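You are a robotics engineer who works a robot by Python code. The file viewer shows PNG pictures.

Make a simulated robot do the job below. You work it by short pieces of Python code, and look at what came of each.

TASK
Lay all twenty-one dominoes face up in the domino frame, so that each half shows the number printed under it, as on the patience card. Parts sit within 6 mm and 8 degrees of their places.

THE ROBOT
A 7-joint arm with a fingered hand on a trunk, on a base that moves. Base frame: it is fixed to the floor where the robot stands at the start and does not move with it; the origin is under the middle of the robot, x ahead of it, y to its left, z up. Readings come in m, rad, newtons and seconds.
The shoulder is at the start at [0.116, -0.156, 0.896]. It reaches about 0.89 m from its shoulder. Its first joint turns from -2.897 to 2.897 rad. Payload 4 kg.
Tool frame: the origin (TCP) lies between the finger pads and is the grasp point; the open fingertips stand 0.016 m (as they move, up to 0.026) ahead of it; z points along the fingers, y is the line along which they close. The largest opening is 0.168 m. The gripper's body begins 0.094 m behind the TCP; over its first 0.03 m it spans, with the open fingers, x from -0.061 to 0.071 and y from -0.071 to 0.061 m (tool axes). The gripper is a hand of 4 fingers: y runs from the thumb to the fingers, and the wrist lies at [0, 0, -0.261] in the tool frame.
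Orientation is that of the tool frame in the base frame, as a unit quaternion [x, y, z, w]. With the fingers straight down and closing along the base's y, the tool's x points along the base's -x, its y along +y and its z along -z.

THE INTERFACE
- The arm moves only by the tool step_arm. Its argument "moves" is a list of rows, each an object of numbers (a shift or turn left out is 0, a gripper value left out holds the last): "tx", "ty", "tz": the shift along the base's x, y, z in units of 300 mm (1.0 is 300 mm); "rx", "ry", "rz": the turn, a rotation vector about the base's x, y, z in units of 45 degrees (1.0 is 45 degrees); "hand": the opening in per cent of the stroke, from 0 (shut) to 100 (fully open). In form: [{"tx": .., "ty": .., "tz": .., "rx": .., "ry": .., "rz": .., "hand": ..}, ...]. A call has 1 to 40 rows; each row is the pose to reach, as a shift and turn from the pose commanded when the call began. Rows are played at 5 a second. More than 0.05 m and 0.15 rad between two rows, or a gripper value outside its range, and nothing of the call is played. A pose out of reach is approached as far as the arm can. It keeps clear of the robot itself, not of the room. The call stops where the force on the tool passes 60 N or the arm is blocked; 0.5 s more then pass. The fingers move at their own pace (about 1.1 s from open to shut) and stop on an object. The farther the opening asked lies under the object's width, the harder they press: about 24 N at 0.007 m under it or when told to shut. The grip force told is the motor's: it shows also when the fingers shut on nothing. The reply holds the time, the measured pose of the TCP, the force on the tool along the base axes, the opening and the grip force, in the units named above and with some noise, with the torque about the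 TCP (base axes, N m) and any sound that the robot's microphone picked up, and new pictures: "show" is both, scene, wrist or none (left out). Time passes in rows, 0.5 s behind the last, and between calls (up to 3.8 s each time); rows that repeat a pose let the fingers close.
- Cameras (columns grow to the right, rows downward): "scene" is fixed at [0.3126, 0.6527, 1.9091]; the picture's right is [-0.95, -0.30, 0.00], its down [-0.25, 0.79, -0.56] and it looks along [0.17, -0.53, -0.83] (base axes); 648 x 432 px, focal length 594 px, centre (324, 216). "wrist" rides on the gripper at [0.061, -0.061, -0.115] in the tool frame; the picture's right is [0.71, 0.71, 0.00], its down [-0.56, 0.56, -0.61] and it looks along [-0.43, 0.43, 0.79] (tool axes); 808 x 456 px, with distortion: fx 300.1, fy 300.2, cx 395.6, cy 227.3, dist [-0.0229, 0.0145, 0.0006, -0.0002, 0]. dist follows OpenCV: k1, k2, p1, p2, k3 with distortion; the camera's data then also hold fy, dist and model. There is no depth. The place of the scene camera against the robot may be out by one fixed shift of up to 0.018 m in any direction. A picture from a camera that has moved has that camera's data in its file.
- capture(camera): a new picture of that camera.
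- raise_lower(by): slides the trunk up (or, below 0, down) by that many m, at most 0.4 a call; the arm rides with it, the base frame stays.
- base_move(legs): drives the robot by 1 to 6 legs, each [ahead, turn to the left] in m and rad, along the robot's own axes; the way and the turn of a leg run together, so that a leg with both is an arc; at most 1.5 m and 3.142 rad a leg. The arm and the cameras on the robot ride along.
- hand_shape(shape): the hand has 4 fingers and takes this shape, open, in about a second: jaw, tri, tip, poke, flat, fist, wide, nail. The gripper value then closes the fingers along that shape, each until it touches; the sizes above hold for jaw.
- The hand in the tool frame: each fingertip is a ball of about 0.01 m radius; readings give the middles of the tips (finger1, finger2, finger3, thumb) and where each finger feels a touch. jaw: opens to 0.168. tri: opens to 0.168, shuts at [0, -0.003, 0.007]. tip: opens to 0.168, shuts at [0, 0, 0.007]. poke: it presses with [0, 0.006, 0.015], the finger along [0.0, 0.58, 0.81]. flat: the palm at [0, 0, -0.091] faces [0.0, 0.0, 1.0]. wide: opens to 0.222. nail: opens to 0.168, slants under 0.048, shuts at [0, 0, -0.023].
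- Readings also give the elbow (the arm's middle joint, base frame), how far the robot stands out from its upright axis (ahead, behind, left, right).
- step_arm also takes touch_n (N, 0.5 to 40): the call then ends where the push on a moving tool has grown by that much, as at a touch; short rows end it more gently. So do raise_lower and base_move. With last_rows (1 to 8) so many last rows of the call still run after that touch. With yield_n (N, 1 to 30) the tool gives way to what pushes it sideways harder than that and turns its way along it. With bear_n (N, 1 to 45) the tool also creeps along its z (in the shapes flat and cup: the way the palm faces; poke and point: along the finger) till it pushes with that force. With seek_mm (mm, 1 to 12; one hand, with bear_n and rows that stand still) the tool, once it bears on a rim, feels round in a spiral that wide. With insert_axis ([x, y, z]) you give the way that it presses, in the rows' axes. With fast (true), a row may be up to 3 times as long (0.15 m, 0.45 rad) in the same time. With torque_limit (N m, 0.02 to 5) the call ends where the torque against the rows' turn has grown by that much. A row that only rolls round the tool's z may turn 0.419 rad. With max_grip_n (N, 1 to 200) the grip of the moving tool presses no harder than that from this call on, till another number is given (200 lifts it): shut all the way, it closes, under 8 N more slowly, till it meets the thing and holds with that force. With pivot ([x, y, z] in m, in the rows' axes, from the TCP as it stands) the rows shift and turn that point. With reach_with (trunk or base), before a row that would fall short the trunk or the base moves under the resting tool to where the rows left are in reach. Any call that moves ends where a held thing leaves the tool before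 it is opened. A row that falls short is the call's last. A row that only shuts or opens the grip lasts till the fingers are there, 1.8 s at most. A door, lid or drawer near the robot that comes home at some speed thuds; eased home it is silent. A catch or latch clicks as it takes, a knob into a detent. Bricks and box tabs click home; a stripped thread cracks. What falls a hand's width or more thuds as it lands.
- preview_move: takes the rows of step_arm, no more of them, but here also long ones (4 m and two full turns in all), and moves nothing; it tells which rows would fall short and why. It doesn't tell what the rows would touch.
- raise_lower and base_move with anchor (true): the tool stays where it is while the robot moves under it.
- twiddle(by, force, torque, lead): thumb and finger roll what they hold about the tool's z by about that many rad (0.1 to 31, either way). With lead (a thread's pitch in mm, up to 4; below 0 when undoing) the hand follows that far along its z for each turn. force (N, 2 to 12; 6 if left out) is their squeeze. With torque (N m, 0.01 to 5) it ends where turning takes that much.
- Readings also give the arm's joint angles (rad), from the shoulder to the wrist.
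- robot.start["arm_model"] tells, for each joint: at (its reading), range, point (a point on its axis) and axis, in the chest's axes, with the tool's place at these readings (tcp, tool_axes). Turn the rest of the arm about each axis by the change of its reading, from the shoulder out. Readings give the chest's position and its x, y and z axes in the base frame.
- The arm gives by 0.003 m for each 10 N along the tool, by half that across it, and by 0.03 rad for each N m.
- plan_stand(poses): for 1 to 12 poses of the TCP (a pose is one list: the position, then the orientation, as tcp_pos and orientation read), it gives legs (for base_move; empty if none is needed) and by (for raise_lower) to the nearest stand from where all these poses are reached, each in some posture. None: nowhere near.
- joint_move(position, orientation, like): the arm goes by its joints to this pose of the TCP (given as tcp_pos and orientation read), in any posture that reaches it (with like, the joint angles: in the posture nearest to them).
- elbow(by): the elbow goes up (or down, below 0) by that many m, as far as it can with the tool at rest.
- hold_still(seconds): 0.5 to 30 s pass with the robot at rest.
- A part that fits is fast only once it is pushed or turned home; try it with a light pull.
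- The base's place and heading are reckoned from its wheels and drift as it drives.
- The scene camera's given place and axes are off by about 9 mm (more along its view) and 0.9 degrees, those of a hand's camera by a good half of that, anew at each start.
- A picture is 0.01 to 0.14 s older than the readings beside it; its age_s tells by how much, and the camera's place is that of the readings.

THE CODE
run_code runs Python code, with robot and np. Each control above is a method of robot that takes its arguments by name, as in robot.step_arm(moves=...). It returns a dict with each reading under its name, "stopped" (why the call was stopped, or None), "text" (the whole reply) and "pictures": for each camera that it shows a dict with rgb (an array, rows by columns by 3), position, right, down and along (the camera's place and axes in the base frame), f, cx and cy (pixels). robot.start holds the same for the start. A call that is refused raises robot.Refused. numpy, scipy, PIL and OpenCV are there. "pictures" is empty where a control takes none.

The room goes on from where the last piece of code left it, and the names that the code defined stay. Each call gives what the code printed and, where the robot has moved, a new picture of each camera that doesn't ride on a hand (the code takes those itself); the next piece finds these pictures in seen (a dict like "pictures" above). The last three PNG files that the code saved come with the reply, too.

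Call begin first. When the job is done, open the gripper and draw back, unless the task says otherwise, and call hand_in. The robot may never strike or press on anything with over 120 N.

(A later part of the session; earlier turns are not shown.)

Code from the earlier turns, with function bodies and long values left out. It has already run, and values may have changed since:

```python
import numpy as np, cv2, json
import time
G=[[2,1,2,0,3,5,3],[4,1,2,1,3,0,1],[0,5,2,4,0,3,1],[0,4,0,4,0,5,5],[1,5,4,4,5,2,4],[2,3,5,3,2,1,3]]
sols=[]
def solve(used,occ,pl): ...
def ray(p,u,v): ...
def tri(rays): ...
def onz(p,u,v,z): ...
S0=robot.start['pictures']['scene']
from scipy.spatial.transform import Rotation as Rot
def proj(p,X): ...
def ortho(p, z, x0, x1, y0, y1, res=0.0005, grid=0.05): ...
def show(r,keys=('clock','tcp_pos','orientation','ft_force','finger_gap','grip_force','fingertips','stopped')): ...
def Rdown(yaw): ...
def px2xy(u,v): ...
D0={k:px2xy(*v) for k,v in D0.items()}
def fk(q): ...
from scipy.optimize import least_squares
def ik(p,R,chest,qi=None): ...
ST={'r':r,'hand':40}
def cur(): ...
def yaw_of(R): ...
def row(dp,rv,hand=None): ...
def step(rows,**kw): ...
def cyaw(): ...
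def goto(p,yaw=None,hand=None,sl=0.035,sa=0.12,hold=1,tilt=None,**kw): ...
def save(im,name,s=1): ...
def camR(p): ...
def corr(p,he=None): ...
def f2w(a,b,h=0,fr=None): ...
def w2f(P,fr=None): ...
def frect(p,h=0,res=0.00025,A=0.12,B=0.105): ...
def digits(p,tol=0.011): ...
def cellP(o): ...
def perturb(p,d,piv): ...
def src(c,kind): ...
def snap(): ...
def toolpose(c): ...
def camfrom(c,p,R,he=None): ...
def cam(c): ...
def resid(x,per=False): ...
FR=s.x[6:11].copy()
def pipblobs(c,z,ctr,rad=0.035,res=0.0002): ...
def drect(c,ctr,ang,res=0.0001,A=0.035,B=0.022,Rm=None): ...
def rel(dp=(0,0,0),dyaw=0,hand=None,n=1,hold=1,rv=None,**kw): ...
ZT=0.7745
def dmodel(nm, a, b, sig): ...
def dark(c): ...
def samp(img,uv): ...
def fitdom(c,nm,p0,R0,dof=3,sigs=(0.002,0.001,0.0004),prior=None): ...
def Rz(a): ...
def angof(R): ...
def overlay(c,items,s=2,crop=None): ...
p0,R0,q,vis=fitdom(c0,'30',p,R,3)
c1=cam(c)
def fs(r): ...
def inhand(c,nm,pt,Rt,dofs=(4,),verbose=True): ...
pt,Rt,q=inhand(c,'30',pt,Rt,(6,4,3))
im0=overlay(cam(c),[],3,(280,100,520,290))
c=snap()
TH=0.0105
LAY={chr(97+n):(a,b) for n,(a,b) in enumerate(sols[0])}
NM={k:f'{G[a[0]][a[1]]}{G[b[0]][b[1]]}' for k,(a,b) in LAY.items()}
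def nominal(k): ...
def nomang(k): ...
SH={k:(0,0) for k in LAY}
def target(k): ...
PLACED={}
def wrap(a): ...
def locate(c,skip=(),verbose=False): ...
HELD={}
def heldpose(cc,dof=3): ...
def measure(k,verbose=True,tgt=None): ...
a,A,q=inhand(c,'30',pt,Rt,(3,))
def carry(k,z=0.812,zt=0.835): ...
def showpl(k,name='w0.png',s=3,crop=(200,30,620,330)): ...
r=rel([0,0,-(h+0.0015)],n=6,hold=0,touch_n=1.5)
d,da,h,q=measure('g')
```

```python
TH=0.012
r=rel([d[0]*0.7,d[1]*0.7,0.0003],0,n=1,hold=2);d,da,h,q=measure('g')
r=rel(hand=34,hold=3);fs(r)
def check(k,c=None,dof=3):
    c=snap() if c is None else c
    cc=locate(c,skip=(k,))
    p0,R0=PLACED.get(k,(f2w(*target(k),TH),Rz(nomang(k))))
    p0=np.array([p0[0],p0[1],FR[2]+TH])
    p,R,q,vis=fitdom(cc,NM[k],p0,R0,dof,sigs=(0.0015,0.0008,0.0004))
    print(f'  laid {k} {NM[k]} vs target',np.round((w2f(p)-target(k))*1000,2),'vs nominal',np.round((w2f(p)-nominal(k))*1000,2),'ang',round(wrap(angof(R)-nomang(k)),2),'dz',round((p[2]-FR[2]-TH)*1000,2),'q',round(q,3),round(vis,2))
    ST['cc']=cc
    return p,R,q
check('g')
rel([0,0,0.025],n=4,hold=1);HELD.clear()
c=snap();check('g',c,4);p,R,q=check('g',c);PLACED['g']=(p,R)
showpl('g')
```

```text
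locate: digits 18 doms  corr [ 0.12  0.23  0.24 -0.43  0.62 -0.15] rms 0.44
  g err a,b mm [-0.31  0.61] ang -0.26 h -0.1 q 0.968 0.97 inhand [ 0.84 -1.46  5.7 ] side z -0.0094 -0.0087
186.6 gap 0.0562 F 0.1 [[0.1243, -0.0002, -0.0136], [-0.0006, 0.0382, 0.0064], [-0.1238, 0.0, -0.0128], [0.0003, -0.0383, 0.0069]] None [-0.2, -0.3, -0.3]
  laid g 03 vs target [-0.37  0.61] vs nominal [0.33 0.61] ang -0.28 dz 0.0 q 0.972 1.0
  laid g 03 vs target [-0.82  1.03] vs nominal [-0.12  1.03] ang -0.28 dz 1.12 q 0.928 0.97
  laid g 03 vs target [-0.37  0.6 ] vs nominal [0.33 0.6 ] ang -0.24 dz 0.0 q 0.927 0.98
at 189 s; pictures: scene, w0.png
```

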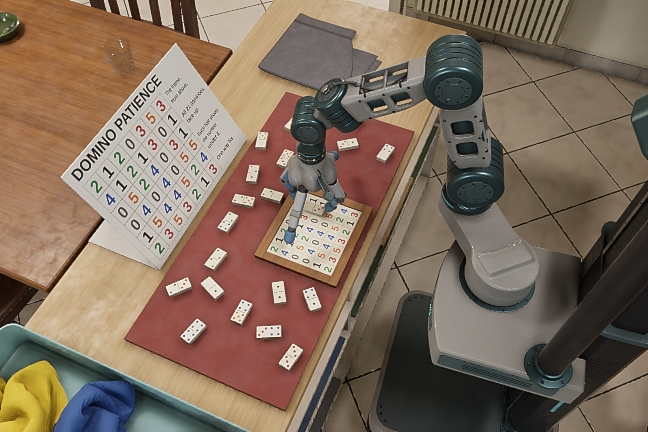

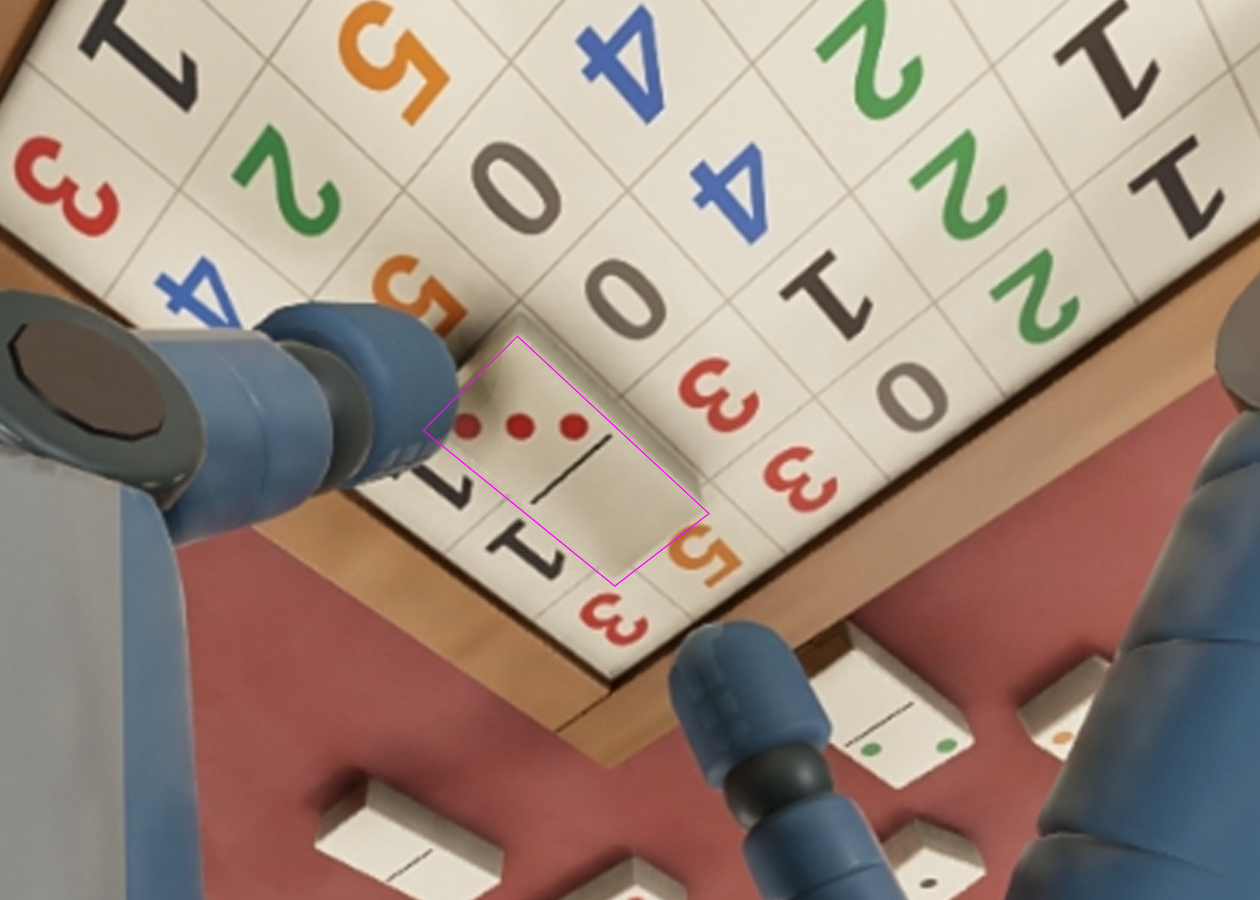

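```python
A0={'23':-135,'44':-109,'01':152,'22':-104,'24':79,'25':-175,'12':-81,'05':-76,'15':-105,'35':-94,'02':-3,'00':-4,'45':84,'34':-159,'11':-61,'33':-106,'14':-52,'13':30,'55':-112,'04':-106}
LOOSE={k:(np.array([D0[k][0]+0.011,D0[k][1]+0.002,ZT]),Rz(A0[k])) for k in A0}
def finddom(cc,nm,p0,R0,rad=0.014,angs=(-8,-4,0,4,8)):
    res=0.0005;best=None
    for da in angs:
        R=R0@Rz(da)
        a,b=np.meshgrid(np.arange(-0.029-rad,0.029+rad,res),np.arange(-0.0165-rad,0.0165+rad,res))
        I=samp(dark(cc),proj(cc,p0+a[...,None]*R[:,0]+b[...,None]*R[:,1])).astype(np.float32)
        ta,tb=np.meshgrid(np.arange(-0.029,0.029,res),np.arange(-0.0165,0.0165,res))
        T=((abs(ta)<0.0247)&(abs(tb)<0.0122))*1.0-0.8*sum(dmodel(nm,ta,tb,0.0005))
        m=cv2.matchTemplate(I,T.astype(np.float32),cv2.TM_CCOEFF_NORMED);_,v,_,l=cv2.minMaxLoc(m)
        if best is None or v>best[0]:best=(v,p0+(l[0]*res-rad)*R[:,0]+(l[1]*res-rad)*R[:,1],R)
    return (*fitdom(cc,nm,best[1],best[2],3,sigs=(0.0012,0.0005)),best[0])
SV=[]
goto([*cur()[0][:2],0.88],hand=70,hold=0)
for p,y in [([0.52,0.20,0.90],-45),([0.62,0.22,0.90],-45),([0.63,0.08,0.90],-45),([0.63,-0.06,0.90],-45),([0.63,-0.18,0.90],-45),([0.60,-0.30,0.90],-45),([0.50,-0.29,0.90],-45)]:
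    goto(p,y,hold=2);SV.append(snap());print(SV[-1]['j'])
found={}
for c in SV:
    cc=cam(c)
    for nm,(p0,R0) in LOOSE.items():
        u=proj(cc,p0)
        if 230<u[0]<590 and 25<u[1]<330:
            p,R,q,vis,v=finddom(cc,nm,p0,R0)
            if q>0.8 and vis>0.85:found.setdefault(nm,[]).append((q,p,R,v))
for nm in LOOSE:
    print(nm,[(round(q,2),np.round(p[:2],4).tolist(),round(angof(R),1),round(v,2)) for q,p,R,v in found.get(nm,[])])
save(np.vstack([np.hstack([c['rgb'] for c in SV[i:i+2]]) for i in (0,2,4)]),'w0.png')
```

```text
[0.394, -1.279, 0.105, 1.843, 0.007, 1.192, 0.091]
[0.344, -1.079, 0.391, 1.466, 0.003, 1.286, -0.054]
[0.586, -1.061, 0.255, 1.658, 0.002, 1.23, -0.314]
[0.792, -0.956, 0.199, 1.721, 0.0, 1.222, -0.634]
[0.97, -0.862, 0.271, 1.635, 0.007, 1.236, -0.902]
[1.094, -0.717, 0.332, 1.553, 0.007, 1.257, -1.169]
[1.299, -0.897, 0.065, 1.897, -0.009, 1.182, -1.18]
23 [(np.float64(0.87), [0.7962, 0.197], np.float64(-136.2), 0.92), (np.float64(0.94), [0.7952, 0.1971], np.float64(-136.2), 0.94)]
44 [(np.float64(0.94), [0.7238, 0.2814], np.float64(-110.1), 0.94)]
01 [(np.float64(0.89), [0.7258, 0.1775], np.float64(148.7), 0.94), (np.float64(0.95), [0.7255, 0.1781], np.float64(151.1), 0.95), (np.float64(0.97), [0.7263, 0.1781], np.float64(151.0), 0.95)]
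22 [(np.float64(0.9), [0.7472, 0.1098], np.float64(-104.1), 0.93), (np.float64(0.96), [0.7465, 0.1102], np.float64(-103.7), 0.95), (np.float64(0.97), [0.7473, 0.1102], np.float64(-103.6), 0.95), (np.float64(0.95), [0.7481, 0.1099], np.float64(-103.6), 0.93)]
24 [(np.float64(0.94), [0.7585, 0.0111], np.float64(79.6), 0.94), (np.float64(0.94), [0.7593, 0.0106], np.float64(79.6), 0.93)]
25 [(np.float64(0.95), [0.7462, -0.0566], np.float64(-176.3), 0.94), (np.float64(0.95), [0.7469, -0.0572], np.float64(-176.2), 0.94), (np.float64(0.95), [0.7472, -0.0574], np.float64(-176.4), 0.93)]
12 [(np.float64(0.95), [0.755, -0.1388], np.float64(-79.5), 0.94), (np.float64(0.95), [0.7552, -0.139], np.float64(-79.5), 0.94), (np.float64(0.95), [0.7552, -0.139], np.float64(-79.2), 0.92)]
05 [(np.float64(0.95), [0.7719, -0.2467], np.float64(-78.7), 0.89), (np.float64(0.95), [0.7719, -0.2469], np.float64(-78.8), 0.83)]
15 [(np.float64(0.95), [0.7129, -0.3265], np.float64(-107.0), 0.88), (np.float64(0.96), [0.7128, -0.3268], np.float64(-106.8), 0.94), (np.float64(0.93), [0.7124, -0.3264], np.float64(-106.9), 0.92)]
35 [(np.float64(0.96), [0.695, -0.2074], np.float64(-95.8), 0.83), (np.float64(0.97), [0.6952, -0.2077], np.float64(-95.8), 0.94), (np.float64(0.96), [0.6952, -0.2077], np.float64(-95.8), 0.93)]
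02 [(np.float64(0.95), [0.6874, -0.0916], np.float64(-2.8), 0.96), (np.float64(0.95), [0.6876, -0.092], np.float64(-1.8), 0.96)]
00 [(np.float64(0.97), [0.6275, -0.2147], np.float64(-5.1), 0.96), (np.float64(0.94), [0.6273, -0.2148], np.float64(-5.7), 0.95)]
45 [(np.float64(0.95), [0.6451, 0.2125], np.float64(83.2), 0.94), (np.float64(0.97), [0.6447, 0.2125], np.float64(83.0), 0.95), (np.float64(0.97), [0.6453, 0.2126], np.float64(83.1), 0.93)]
34 [(np.float64(0.96), [0.5748, 0.2376], np.float64(-159.9), 0.95), (np.float64(0.97), [0.5747, 0.2376], np.float64(-160.0), 0.95)]
11 [(np.float64(0.97), [0.5849, 0.1466], np.float64(-63.6), 0.95), (np.float64(0.97), [0.5854, 0.1468], np.float64(-63.4), 0.94)]
33 [(np.float64(0.98), [0.5141, 0.2749], np.float64(-106.7), 0.94)]
14 [(np.float64(0.96), [0.5125, 0.141], np.float64(-52.7), 0.92)]
13 [(np.float64(0.98), [0.559, -0.2983], np.float64(30.6), 0.96), (np.float64(0.98), [0.559, -0.2981], np.float64(30.5), 0.95)]
55 [(np.float64(0.98), [0.5596, -0.3817], np.float64(-113.9), 0.78), (np.float64(0.97), [0.5596, -0.3812], np.float64(-113.9), 0.92)]
04 [(np.float64(0.96), [0.4607, -0.2984], np.float64(-105.2), 0.96)]
at 204 s; pictures: scene, w0.png
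```

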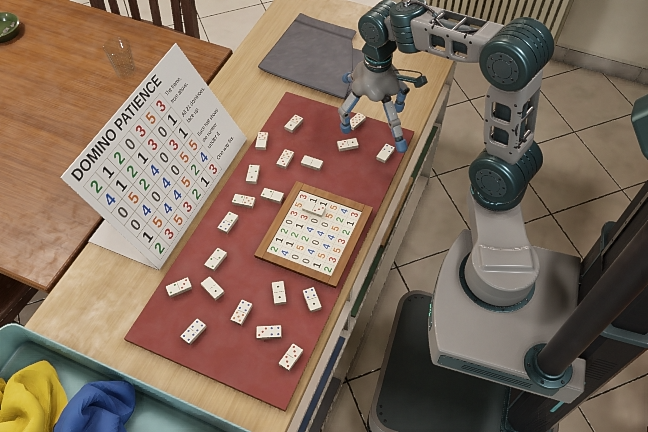

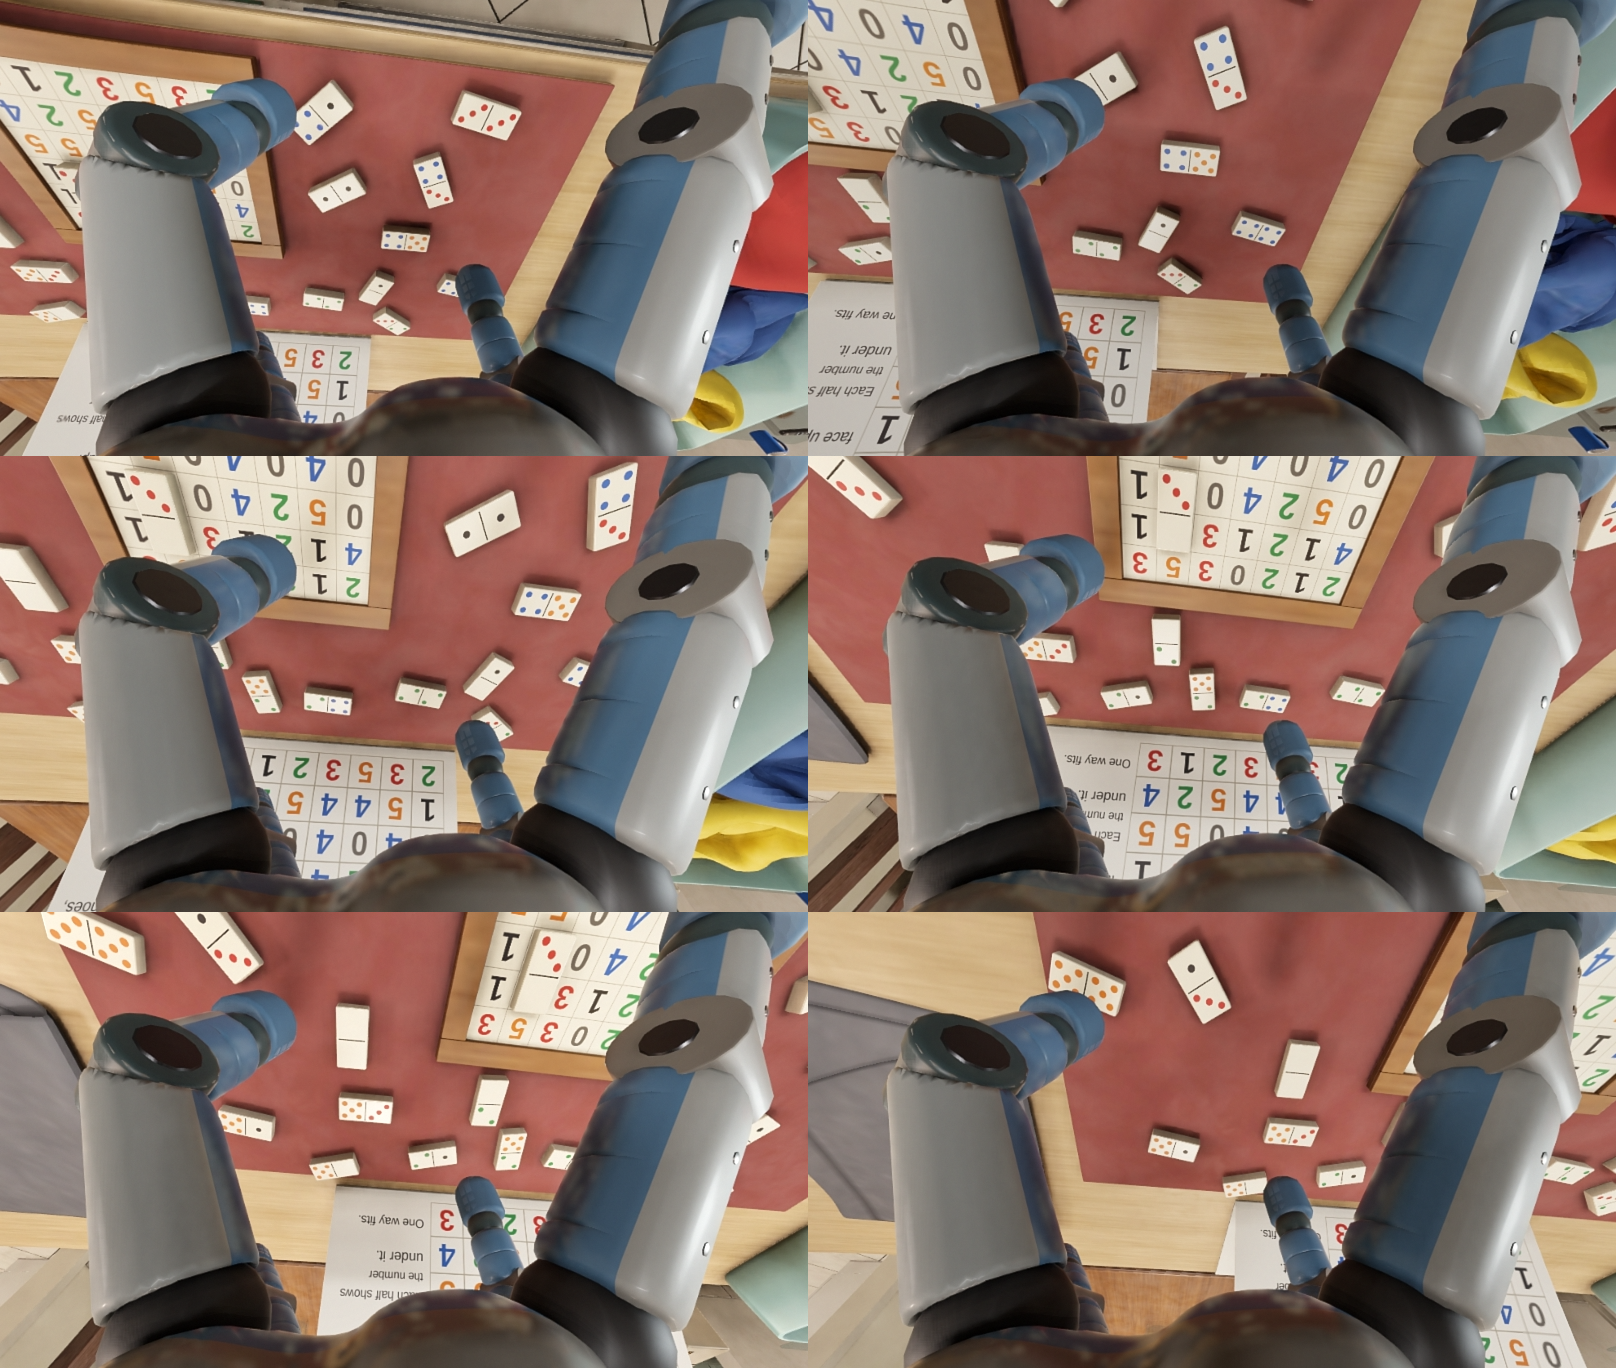

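```python
for nm in LOOSE:
    q,p,R,v=max(found[nm],key=lambda t:t[0]);LOOSE[nm]=(p,R)
Ps=[];Us=[]
S1=dict(S0)
for nm,(p,R) in LOOSE.items():
    S1['position']=np.array(S0['position'])
    pf,Rf,q,vis,v=finddom(S1,nm,np.array([*D0[nm],ZT]),R,rad=0.006,angs=(0,))
    if q>0.5:Ps.append(p);Us.append(proj(S1,pf))
Ps=np.array(Ps);Us=np.array(Us)
s=least_squares(lambda d:np.r_[(proj(corr(S0,d),Ps)-Us).ravel()/0.3,d/0.015],np.zeros(6),x_scale=0.001,loss='soft_l1')
SHE=s.x;print(len(Ps),SHE,np.std(s.fun[:-6])*0.3)
def scene(p=None): 
    p=robot.capture(camera='scene')['pictures']['scene'] if p is None else p
    return corr({k:v for k,v in p.items() if k not in('dk','bl')},SHE)
SC=scene(S0)
print('card BL',tri([ray(SC,478/3-.33,808/3-.33),ray(cam(SV[1]),1158-808,297),ray(cam(SV[2]),456,760-456),ray(cam(SV[0]),371,337)]))
print('card BR',tri([ray(SC,741/3-.33,415/3-.33),ray(cam(SV[4]),335,1186-912),ray(cam(SV[5]),1236-808,1202-912)]))
print('digit 2 r0',tri([ray(SC,289/3,560/3)]+[ray(cam(SV[0]),345,360)][:0]+[ray(SC,289/3,560/3+.001)]) if 0 else '')
print('digit 2 r5',tri([ray(SC,478/3-.33,743/3-.33),ray(cam(SV[1]),1127-808,324),ray(cam(SV[2]),427,775-456)]))
print('digit 0 r3',tri([ray(SC,406/3-.33,673/3-.33),ray(cam(SV[1]),1115-808,396),ray(cam(SV[0]),343,432)][:2]))
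print('mat',[np.round(onz(SC,u/3-.33,v/3-.33,0.7625),3) for u,v in((373,1016),(856,1229),(1243,395),(860,276))])
print('basket',[np.round(onz(SC,u/3,v/3,z),3) for z in (0.8,0.85,0.9) for u,v in((40,972),(750,1290))])
print('cloth',[np.round(onz(SC,u/3,v/3,0.77),3) for u,v in((778,205),(1040,296))])
```

```text
18 [-0.00841244  0.00894503 -0.00967067  0.00705729 -0.00212077  0.00539294] 0.10209286548781829
card BL (array([0.86119843, 0.16446777, 0.75659751]), [np.float64(0.000616558356293652), np.float64(0.0076670968885667115), np.float64(0.009920009874199557), np.float64(0.0027855282044759472)])
card BR (array([ 0.81587861, -0.25278645,  0.75768648]), [np.float64(0.00038715902895535096), np.float64(0.0003742225355536361), np.float64(0.0005076375546262467)])
digit 2 r0 
digit 2 r5 (array([0.87392597, 0.12515859, 0.7819746 ]), [np.float64(0.00018838125990147304), np.float64(0.0008646620047068733), np.float64(0.0007222548037925952)])
digit 0 r3 (array([0.91418211, 0.11957649, 0.85349229]), [np.float64(0.0016698249895424767), np.float64(0.001669824989542493)])
mat [array([0.856, 0.335, 0.762]), array([0.491, 0.375, 0.762]), array([ 0.407, -0.396,  0.762]), array([ 0.771, -0.437,  0.762])]
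basket [array([1.067, 0.384, 0.8  ]), array([0.534, 0.438, 0.8  ]), array([1.033, 0.397, 0.85 ]), array([0.524, 0.448, 0.85 ]), array([0.999, 0.41 , 0.9  ]), array([0.515, 0.459, 0.9  ])]
cloth [array([ 0.871, -0.494,  0.77 ]), array([ 0.604, -0.451,  0.77 ])]
at 204 s; pictures: none, as the robot has not moved
```

```python
CB0=np.array([0.861,0.167]);CB1=np.array([0.816,-0.253]);cu=(CB1-CB0)/np.linalg.norm(CB1-CB0);cn=np.array([-cu[1],cu[0]]);CL=np.linalg.norm(CB1-CB0)
def dbox(P,c,R,hx,hy):
    l=np.abs(R[:2,:2].T@(np.array(P[:2])-c[:2]))-[hx,hy];return np.linalg.norm(np.maximum(l,0))+min(l.max(),0)
def dcard(P):
    d=np.array(P[:2])-CB0;s_=d@cu;n=(0.56*(P[2]-0.757)-d@cn)*0.872
    side=max(-s_,s_-CL,0)
    return np.hypot(max(n,0),side) if (n>0 or side>0) else n
def clear(nm,mode,pose=None):
    p,R=LOOSE[nm] if pose is None else pose
    u,v=(R[:,0],R[:,1]) if mode=='ends' else (R[:,1],R[:,0])
    hw=(0.025 if mode=='ends' else 0.0125)+0.006+0.01
    out={}
    st=[p+s_*r_*v+[0,0,0.016] for s_ in(-1,1) for r_ in (0.112,0.125)]
    pt_=[p+s_*hw*u for s_ in(-1,1)]
    kn=[p+s_*(hw+0.03)*u+[0,0,0.055] for s_ in(-1,1)]
    out['card']=min([dcard(x)-0.012 for x in st+pt_]+[dcard(x)-0.015 for x in kn])
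    Rf=Rz(np.degrees(FR[3]))
    out['side-frame']=min(dbox(x,FR[:3],Rf,0.079,0.092)-0.010 for x in st)
    out['side-placed']=min([dbox(x,pp,RR,.025,.0125)-0.010 for x in st for pp,RR in PLACED.values()]+[1])
    out['pinch-frame']=min(dbox(x,FR[:3],Rf,0.099,0.112)-0.011 for x in pt_)
    out['pinch-dom']=min([dbox(x,pp,RR,.025,.0125)-0.011 for x in pt_ for k,(pp,RR) in LOOSE.items() if k!=nm]+[1])
    out['side-dom']=min([dbox(x,pp,RR,.025,.0125)-0.010 for x in st for k,(pp,RR) in LOOSE.items() if k!=nm]+[1])
    return {k:int(round(v*1000)) for k,v in out.items()}
KEY={''.join(sorted(NM[k])):k for k in LAY}
for k in 'hensukcqafimotbdprjl':
    nm=''.join(sorted(NM[k]));print(k,nm,'ends',clear(nm,'ends'),'\n      side',clear(nm,'side'))
```

```text
h 11 ends {'card': 151, 'side-frame': 10, 'side-placed': 163, 'pinch-frame': 14, 'pinch-dom': 25, 'side-dom': 2} 
      side {'card': 182, 'side-frame': -20, 'side-placed': 100, 'pinch-frame': 33, 'pinch-dom': 12, 'side-dom': -3}
e 35 ends {'card': 4, 'side-frame': 68, 'side-placed': 95, 'pinch-frame': 48, 'pinch-dom': 33, 'side-dom': 10} 
      side {'card': 78, 'side-frame': 66, 'side-placed': 94, 'pinch-frame': 53, 'pinch-dom': 2, 'side-dom': -16}
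n 55 ends {'card': 217, 'side-frame': 217, 'side-placed': 256, 'pinch-frame': 195, 'pinch-dom': 25, 'side-dom': 1} 
      side {'card': 185, 'side-frame': 135, 'side-placed': 164, 'pinch-frame': 225, 'pinch-dom': 38, 'side-dom': 14}
s 24 ends {'card': -30, 'side-frame': -19, 'side-placed': 97, 'pinch-frame': 82, 'pinch-dom': 4, 'side-dom': 89} 
      side {'card': 44, 'side-frame': 97, 'side-placed': 126, 'pinch-frame': 57, 'pinch-dom': 40, 'side-dom': -5}
u 13 ends {'card': 192, 'side-frame': 72, 'side-placed': 108, 'pinch-frame': 126, 'pinch-dom': 38, 'side-dom': 34} 
      side {'card': 136, 'side-frame': 109, 'side-placed': 146, 'pinch-frame': 128, 'pinch-dom': 23, 'side-dom': 3}
k 44 ends {'card': 68, 'side-frame': 245, 'side-placed': 374, 'pinch-frame': 159, 'pinch-dom': 31, 'side-dom': 21} 
      side {'card': 128, 'side-frame': 99, 'side-placed': 235, 'pinch-frame': 199, 'pinch-dom': 55, 'side-dom': 3}
c 01 ends {'card': 81, 'side-frame': 11, 'side-placed': 140, 'pinch-frame': 111, 'pinch-dom': 14, 'side-dom': 33} 
      side {'card': 22, 'side-frame': 159, 'side-placed': 282, 'pinch-frame': 76, 'pinch-dom': 21, 'side-dom': -4}
q 34 ends {'card': 211, 'side-frame': 46, 'side-placed': 179, 'pinch-frame': 119, 'pinch-dom': 15, 'side-dom': -4} 
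      side {'card': 185, 'side-frame': 112, 'side-placed': 265, 'pinch-frame': 112, 'pinch-dom': 25, 'side-dom': 7}
a 12 ends {'card': -37, 'side-frame': 29, 'side-placed': 65, 'pinch-frame': 86, 'pinch-dom': 18, 'side-dom': 31} 
      side {'card': 35, 'side-frame': 83, 'side-placed': 126, 'pinch-frame': 71, 'pinch-dom': 30, 'side-dom': -19}
f 14 ends {'card': 226, 'side-frame': 56, 'side-placed': 179, 'pinch-frame': 5, 'pinch-dom': 37, 'side-dom': 10} 
      side {'card': 229, 'side-frame': -35, 'side-placed': 97, 'pinch-frame': 15, 'pinch-dom': 17, 'side-dom': 46}
i 05 ends {'card': -61, 'side-frame': 140, 'side-placed': 174, 'pinch-frame': 123, 'pinch-dom': 32, 'side-dom': 31} 
      side {'card': 11, 'side-frame': 110, 'side-placed': 139, 'pinch-frame': 135, 'pinch-dom': 32, 'side-dom': -18}
m 04 ends {'card': 224, 'side-frame': 191, 'side-placed': 227, 'pinch-frame': 121, 'pinch-dom': 62, 'side-dom': 8} 
      side {'card': 288, 'side-frame': 59, 'side-placed': 97, 'pinch-frame': 157, 'pinch-dom': 32, 'side-dom': 97}
o 15 ends {'card': 83, 'side-frame': 161, 'side-placed': 188, 'pinch-frame': 153, 'pinch-dom': 31, 'side-dom': -2} 
      side {'card': 67, 'side-frame': 138, 'side-placed': 176, 'pinch-frame': 167, 'pinch-dom': 55, 'side-dom': 1}
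t 23 ends {'card': -19, 'side-frame': 219, 'side-placed': 316, 'pinch-frame': 122, 'pinch-dom': 3, 'side-dom': -18} 
      side {'card': 38, 'side-frame': 67, 'side-placed': 195, 'pinch-frame': 165, 'pinch-dom': 35, 'side-dom': 12}
b 22 ends {'card': -10, 'side-frame': 65, 'side-placed': 198, 'pinch-frame': 58, 'pinch-dom': 4, 'side-dom': 10} 
      side {'card': 63, 'side-frame': 68, 'side-placed': 117, 'pinch-frame': 53, 'pinch-dom': 33, 'side-dom': 8}
d 33 ends {'card': 213, 'side-frame': 166, 'side-placed': 299, 'pinch-frame': 128, 'pinch-dom': 34, 'side-dom': -9} 
      side {'card': 287, 'side-frame': 69, 'side-placed': 221, 'pinch-frame': 163, 'pinch-dom': 15, 'side-dom': -1}
p 45 ends {'card': 89, 'side-frame': 143, 'side-placed': 280, 'pinch-frame': 79, 'pinch-dom': 36, 'side-dom': -4} 
      side {'card': 162, 'side-frame': 16, 'side-placed': 149, 'pinch-frame': 120, 'pinch-dom': 12, 'side-dom': 27}
r 25 ends {'card': 38, 'side-frame': 82, 'side-placed': 161, 'pinch-frame': 41, 'pinch-dom': 9, 'side-dom': -5} 
      side {'card': -25, 'side-frame': -21, 'side-placed': 8, 'pinch-frame': 76, 'pinch-dom': 6, 'side-dom': 21}
j 02 ends {'card': 85, 'side-frame': 37, 'side-placed': 114, 'pinch-frame': -15, 'pinch-dom': 11, 'side-dom': -12} 
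      side {'card': 22, 'side-frame': -39, 'side-placed': -12, 'pinch-frame': 24, 'pinch-dom': 23, 'side-dom': 28}
l 00 ends {'card': 126, 'side-frame': -2, 'side-placed': 26, 'pinch-frame': 61, 'pinch-dom': 2, 'side-dom': 14} 
      side {'card': 62, 'side-frame': 84, 'side-placed': 113, 'pinch-frame': 32, 'pinch-dom': 44, 'side-dom': -7}
at 204 s; pictures: none, as the robot has not moved
```

```python
ZG=0.7808
def yawrange(P):
    c=np.interp(np.arctan2(P[1],P[0]-0.15),[-0.9,-0.5,0,0.5],[-2.15,-1.85,-1.3,-0.7]);return np.degrees(c-2.75),np.degrees(c+2.75)
def travel(P,yaw,z,hand=None,zt=0.835,tilt=None,slow=False):
    cp,_=cur()
    if cp[2]<zt-0.005:goto([cp[0],cp[1],zt],hold=0,sl=0.015,tilt=ST.get('tilt'))
    goto([P[0],P[1],max(zt,z)],yaw,hand=hand,sl=0.025 if HELD else 0.035,sa=0.1 if HELD else 0.13,hold=0,tilt=tilt)
    ST['tilt']=tilt
    return goto([P[0],P[1],z],yaw,sl=0.012,hold=2,tilt=tilt)
def pickyaw(nm,mode,endang,endP,nmdir=None):
    # endang: the angle that the domino's local +a must have at the end
    p,R=LOOSE[nm];a=angof(R);best=None
    lo,hi=yawrange(p);lo2,hi2=yawrange(endP)
    for ea in ([endang,endang+180] if nm[0]==nm[1] else [endang]):
      for i in range(-3,4):
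        y0=a-(90 if mode=='ends' else 0)+180*i
        for j in range(-2,3):
            y1=y0+wrap(ea-a)+360*j
            if lo<y0<hi and lo2<y1<hi2:
                cost=abs(y1-y0)+0.5*abs(y0-cyaw())+0.5*abs(y1+90)
                if best is None or cost<best[0]:best=(cost,y0,y1,ea)
    return best[1:]
def pick(nm,mode,y0,tilt=None):
    p,R=LOOSE[nm];op=36.5 if mode=='ends' else 21.5
    print('pick',nm,mode,clear(nm,mode))
    Rt=(Rot.from_rotvec(tilt if tilt is not None else [0,0,0])*Rdown(y0)).as_matrix()
    off=Rt@np.array([0,0,0.0065]);off[2]=0
    r=travel(p-off,y0,0.806,hand=op,tilt=tilt)
    def look():
        c=snap();cc=cam(c);ST['cc']=cc
        pf,Rf,q,vis=fitdom(cc,nm,LOOSE[nm][0],LOOSE[nm][1],3,sigs=(0.0015,0.0008,0.0004))
        assert q>0.8 and np.linalg.norm(pf-LOOSE[nm][0])<0.006,(q,vis,pf)
        LOOSE[nm]=(pf,Rf)
        ty=np.degrees(np.arctan2(cc['tR'][1,1],cc['tR'][0,1]))
        da=(angof(Rf)+(0 if mode=='ends' else 90)-ty+90)%180-90
        d=pf-off-cc['tp'];print('  look',np.round(d*1000,2),round(da,2),'q',round(q,3),round(vis,2))
        return d,da,cc
    d,da,cc=look()
    rel([d[0],d[1],0.7935-cc['tp'][2]],da,n=2,hold=1)
    r=rel([0,0,-0.009],n=3,hold=2);assert not r['stopped']
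    d,da,cc=look()
    r=rel([d[0],d[1],ZG-cc['tp'][2]],da if abs(da)>0.5 else 0,n=2,hold=2)
    d,da,cc=look()
    if np.hypot(*d[:2])>0.0009 or abs(cc['tp'][2]-ZG)>0.0007:
        r=rel([d[0]*.8,d[1]*.8,(ZG-cc['tp'][2])*.8],n=1,hold=2);d,da,cc=look()
    r=rel(hand=25 if mode=='ends' else 10,hold=8,max_grip_n=2);fs(r)
    d,da,cc=look();pf,Rf=LOOSE[nm]
    assert r.get('touch') and r['touch'][1] and r['touch'][3]
    HELD.update(nm=nm,pt=cc['tR'].T@(pf-cc['tp']),Rt=cc['tR'].T@Rf,mode=mode)
    r=rel([0,0,0.022],n=4,hold=1);c=snap();cc=cam(c);ST['cc']=cc
    p2,R2,q,vis=heldpose(cc);ST['hp']=(p2,R2)
    dd=cc['tR'].T@(p2-cc['tp'])-HELD['pt'];print('  lifted: inhand',np.round(HELD['pt']*1000,2),'change',np.round(dd*1000,2),'q',round(q,3),'gap',c['gap'],'side z',c['tips'][0][2],c['tips'][2][2])
    assert q>0.8 and np.linalg.norm(dd)<0.002
    del LOOSE[nm]
def take(k,tilt=None):
    nm=''.join(sorted(NM[k]));ea=nomang(k)+(0 if nm==NM[k] else 180)
    y0,y1,ea2=pickyaw(nm,'ends',ea,f2w(*target(k)))
    pick(nm,'ends',y0,tilt)
    if abs(wrap(ea2-nomang(k)))>90:HELD['Rt']=HELD['Rt']@Rz(180);ST['hp']=(ST['hp'][0],ST['hp'][1]@Rz(180))
    HELD['nm']=NM[k];HELD['y1']=y1
def carry(k,z=0.813,off=(0,0)):
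    y1=HELD['y1'];y1+=wrap(nomang(k)-angof(Rdown(y1).as_matrix()@HELD['Rt']))
    P=f2w(*(target(k)+off))-Rdown(y1).as_matrix()@HELD['pt']
    return travel(P,y1,z)
take('h')
save(overlay(ST['cc'],[(HELD['nm'],*ST['hp'],(0,255,0))],3,(200,30,620,330)),'w0.png')
for dof in(4,6):
    p,R,q,vis=heldpose(ST['cc'],dof);print(ST['cc']['tR'].T@(p-ST['cc']['tp']),Rot.from_matrix(R).as_euler('xyz',degrees=True),q)
```

```text
pick 11 ends {'card': 151, 'side-frame': 10, 'side-placed': 163, 'pinch-frame': 14, 'pinch-dom': 25, 'side-dom': 2}
  look [  0.89   0.32 -31.22] -0.33 q 0.977 0.98
  look [ -0.77   0.92 -10.3 ] 0.07 q 0.977 0.97
  look [-0.16 -0.46 -6.73] 0.04 q 0.972 0.97
215.8 gap 0.0496 F 2.0 [[0.1144, -0.0001, -0.0058], [0.0, 0.0331, 0.006], [-0.1191, -0.0001, -0.0081], [-0.0002, -0.0336, 0.006]] [None, [-0.0003, 0.0246, 0.0072], None, [0.0008, -0.0249, 0.0071]] [-0.7, -0.2, 0.3]
  look [-0.37 -0.08 -6.73] 0.05 q 0.969 0.96
  lifted: inhand [-0.41 -0.11  6.73] change [ 0.01 -0.04 -0.  ] q 0.967 gap 0.0496 side z -0.0058 -0.0081
[ 0.00047979 -0.00100222  0.00503106] [ 8.27392311e-02 -2.04612279e-02  1.16478990e+02] 0.9764392081244551
[-0.0002778  -0.00027776  0.00650495] [ -1.96772486   1.69771874 117.38247647] 0.980665545440377
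at 218 s; pictures: scene, w0.png
```

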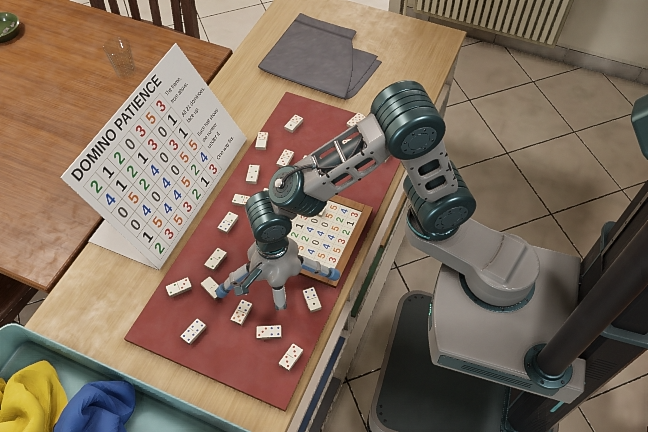

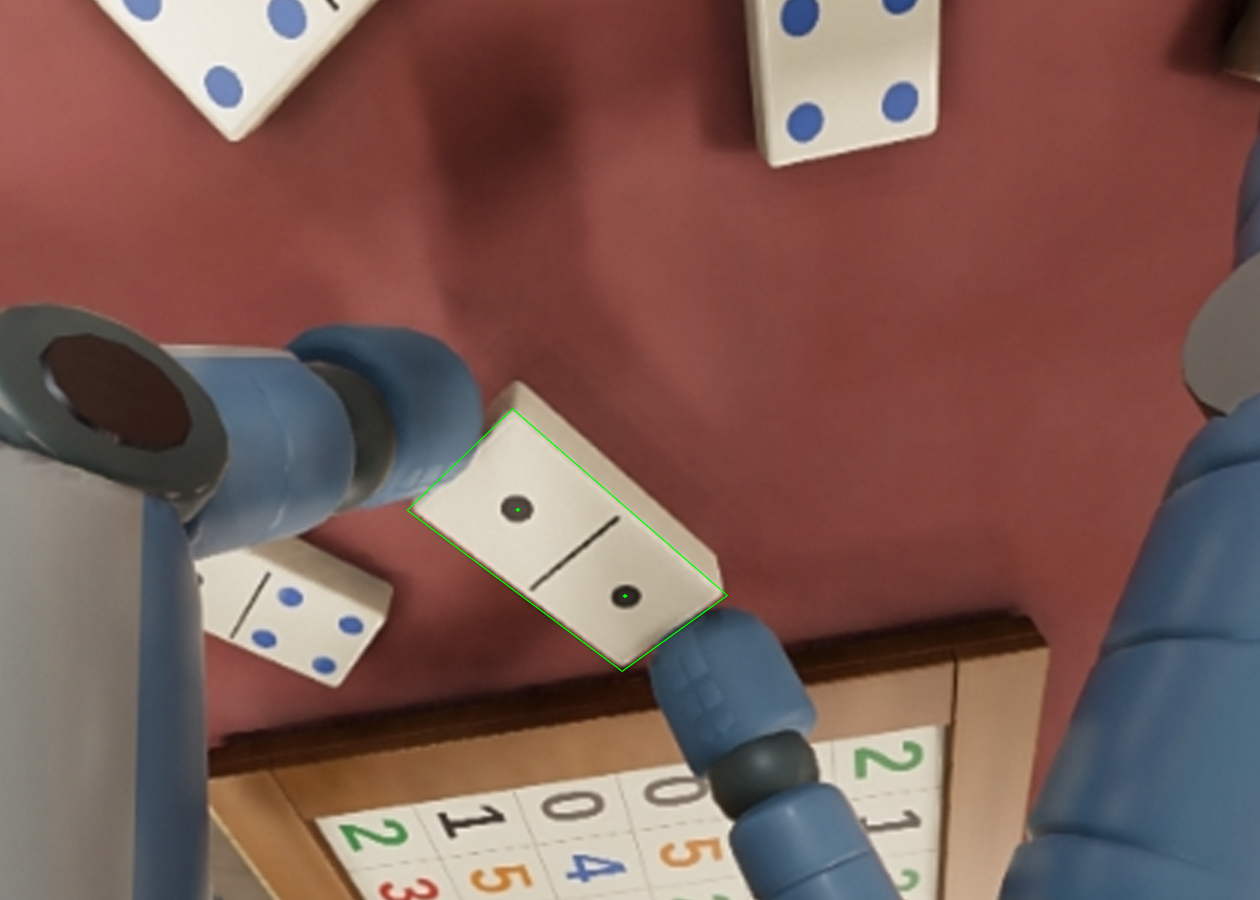

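```python
HC=0.0126
def servo(k,tgt,ht,tol=0.0006,nmax=4,m=None,touch=None,atol=0.5):
    d,da,h,q=measure(k,False,tgt) if m is None else m
    for i in range(nmax):
        assert q>0.8,('held fit poor',q)
        if np.hypot(*d)<tol and abs(h-ht)<0.0007 and abs(da)<atol:break
        g=1.0 if np.hypot(*d)>0.0015 else 0.75
        n=int(max(1,np.ceil(abs(h-ht)/(0.002 if touch else 0.005))))
        kw={'touch_n':touch} if touch and h-ht>0.001 else {}
        r=rel([d[0]*g,d[1]*g,ht-h],da*0.7 if abs(da)>0.3 else 0,n=n,hold=2,**kw)
        d,da,h,q=measure(k,False,tgt)
        p,R=ST['hp'];cc=ST['cc']
        print(f'   h {h*1000:.1f} err',np.round((w2f(p)-tgt)*1000,2),'ang',round(-da,2),'q',round(q,3),'slip',np.round((cc['tR'].T@(p-cc['tp'])-HELD['pt'])*1000,2)[:2],'F',ST['r']['mean force'])
        if r['stopped']:break
    return d,da,h,q
def release(k):
    r=rel(hand=33.5 if HELD['mode']=='ends' else 18.5,hold=3);HELD.clear()
    c=snap();p,R,q=check(k,c);print('  released; tips',c['tips'])
    rel([0,0,0.016],n=3,hold=1)
    c=snap();p2,R2,q2=check(k,c)
    if q2>0.9 or q2>q:p,R=p2,R2
    PLACED[k]=(p,R)
def retarget(k,m,tgt):
    d,da,h,q=m;return f2w(*tgt)[:2]-ST['hp'][0][:2],da,h,q
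SH['h']=(0.1,0.2)
r=rel(hand=25,hold=2,max_grip_n=1.5);fs(r)
carry('h',off=(0.0015,0));m=measure('h')
t=target('h')+[0.0015,0]
m=servo('h',t,0.0145,0.0008,m=retarget('h',m,t))
m=servo('h',t,0.006,0.0008,nmax=1,m=m,touch=2)
t=target('h')
m=servo('h',t,0.0055,0.0004,m=retarget('h',m,t))
m=servo('h',t,0.0004,0.0004,m=m,touch=2)
fs(ST['r']);showpl('h')
```

```text
218.9 gap 0.0496 F 1.5 [[0.1167, 0.0, -0.0054], [0.0, 0.0331, 0.006], [-0.1195, -0.0004, -0.0091], [-0.0002, -0.0336, 0.006]] [None, [-0.0003, 0.0253, 0.0065], None, [0.0, -0.0247, 0.007]] [-0.3, 0.2, 0.0]
  locate: digits 15 doms g corr [-0.25  0.67  0.77 -0.39 -0.11 -0.04] rms 0.36
  h err a,b mm [ 0.4  -0.22] ang -0.03 h 21.7 q 0.973 0.94 inhand [-0.33 -0.16  6.73] side z -0.007 -0.0091
   h 14.7 err [0.41 0.56] ang -0.03 q 0.975 slip [ 0.08 -0.05] F [0.21, 0.26, -0.63]
   h 5.8 err [ 0.16 -0.35] ang -0.04 q 0.98 slip [ 0.08 -0.05] F [-0.01, -0.26, -0.5]
   h 5.7 err [-0.16  0.41] ang -0.05 q 0.977 slip [ 0.08 -0.05] F [-0.13, 0.15, -0.39]
   h 5.6 err [-0.54 -0.54] ang -0.04 q 0.98 slip [ 0.08 -0.05] F [0.08, -0.29, 0.05]
   h 5.4 err [-0.1   0.36] ang -0.04 q 0.979 slip [ 0.08 -0.05] F [-0.11, -0.11, -0.31]
   h 0.6 err [ 0.25 -0.15] ang -0.05 q 0.975 slip [ 0.08 -0.05] F [0.4, -0.02, -0.11]
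232.8 gap 0.0493 F 1.5 [[0.1179, 0.0005, -0.007], [0.0, 0.0331, 0.006], [-0.1195, -0.0004, -0.0091], [-0.0003, -0.0331, 0.0052]] [None, [0.0001, 0.0247, 0.0077], None, [0.0004, -0.0254, 0.0069]] [-0.7, 0.6, 0.2]
at 233 s; pictures: scene, w0.png
```

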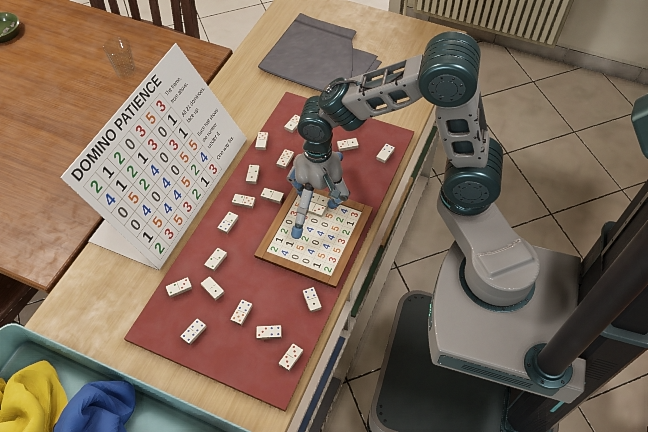

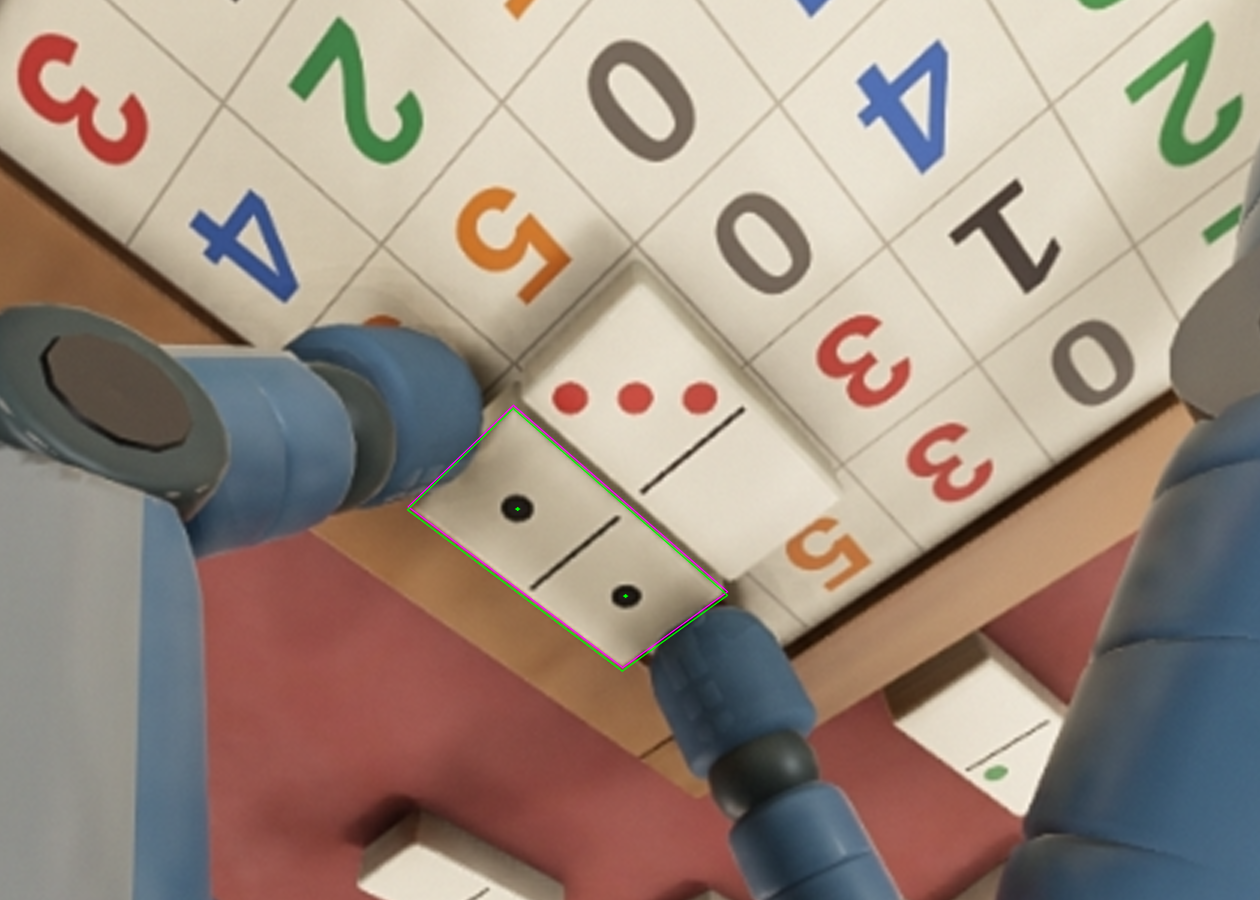

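```python
release('h');showpl('h')
def stagespot(nm,near,n=3,avoid=()):
    out=[]
    for x in np.arange(0.47,0.78,0.015):
        for y in np.arange(-0.37,0.33,0.015):
            a,b=w2f([x,y])
            if abs(a)<0.17 and b>-0.17:continue
            if not(-0.33<a<0.34 and -0.2<b<0.055):continue
            if min([np.hypot(x-p[0],y-p[1]) for k,(p,R) in LOOSE.items() if k!=nm]+[1])<0.06:continue
            for an in range(0,180,15):
                pose=(np.array([x,y,ZT]),Rz(an));sc=1e9
                for mode in('ends','side'):
                    c=clear(nm,mode,pose)
                    sc=min(sc,c['card']-10,c['side-frame'],c['pinch-frame'],c['pinch-dom'],c['side-dom']+8)
                if sc>8:out.append((min(sc,20)-60*np.hypot(x-near[0],y-near[1]),sc,round(x,3),round(y,3),an))
    out.sort(reverse=True);return out[:n]
t0=time.time();print(stagespot('02',LOOSE['02'][0],8),time.time()-t0)
```

```text
laid h 11 vs target [ 0.2  -0.21] vs nominal [ 0.3  -0.01] ang 0.13 dz 0.0 q 0.981 0.99
  released; tips [[0.124, 0.0005, -0.0129], [-0.0002, 0.0385, 0.007], [-0.1234, -0.0007, -0.012], [0.0003, -0.0369, 0.0065]]
  laid h 11 vs target [ 0.23 -0.22] vs nominal [ 0.33 -0.02] ang 0.01 dz 0.0 q 0.928 0.99
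[(np.float64(-0.8312543872250302), 16, np.float64(0.65), np.float64(-0.37), 165), (np.float64(-0.8312543872250302), 16, np.float64(0.65), np.float64(-0.37), 75), (np.float64(-1.4465065435132516), 12, np.float64(0.515), np.float64(-0.235), 120), (np.float64(-1.454508418764993), 12, np.float64(0.635), np.float64(-0.31), 120), (np.float64(-1.454508418764993), 12, np.float64(0.635), np.float64(-0.31), 30), (np.float64(-1.5813488534618436), 11, np.float64(0.635), np.float64(-0.295), 120), (np.float64(-1.5813488534618436), 11, np.float64(0.635), np.float64(-0.295), 75), (np.float64(-1.5813488534618436), 11, np.float64(0.635), np.float64(-0.295), 30)] 5.555644989013672
at 236 s; pictures: scene, w0.png
```

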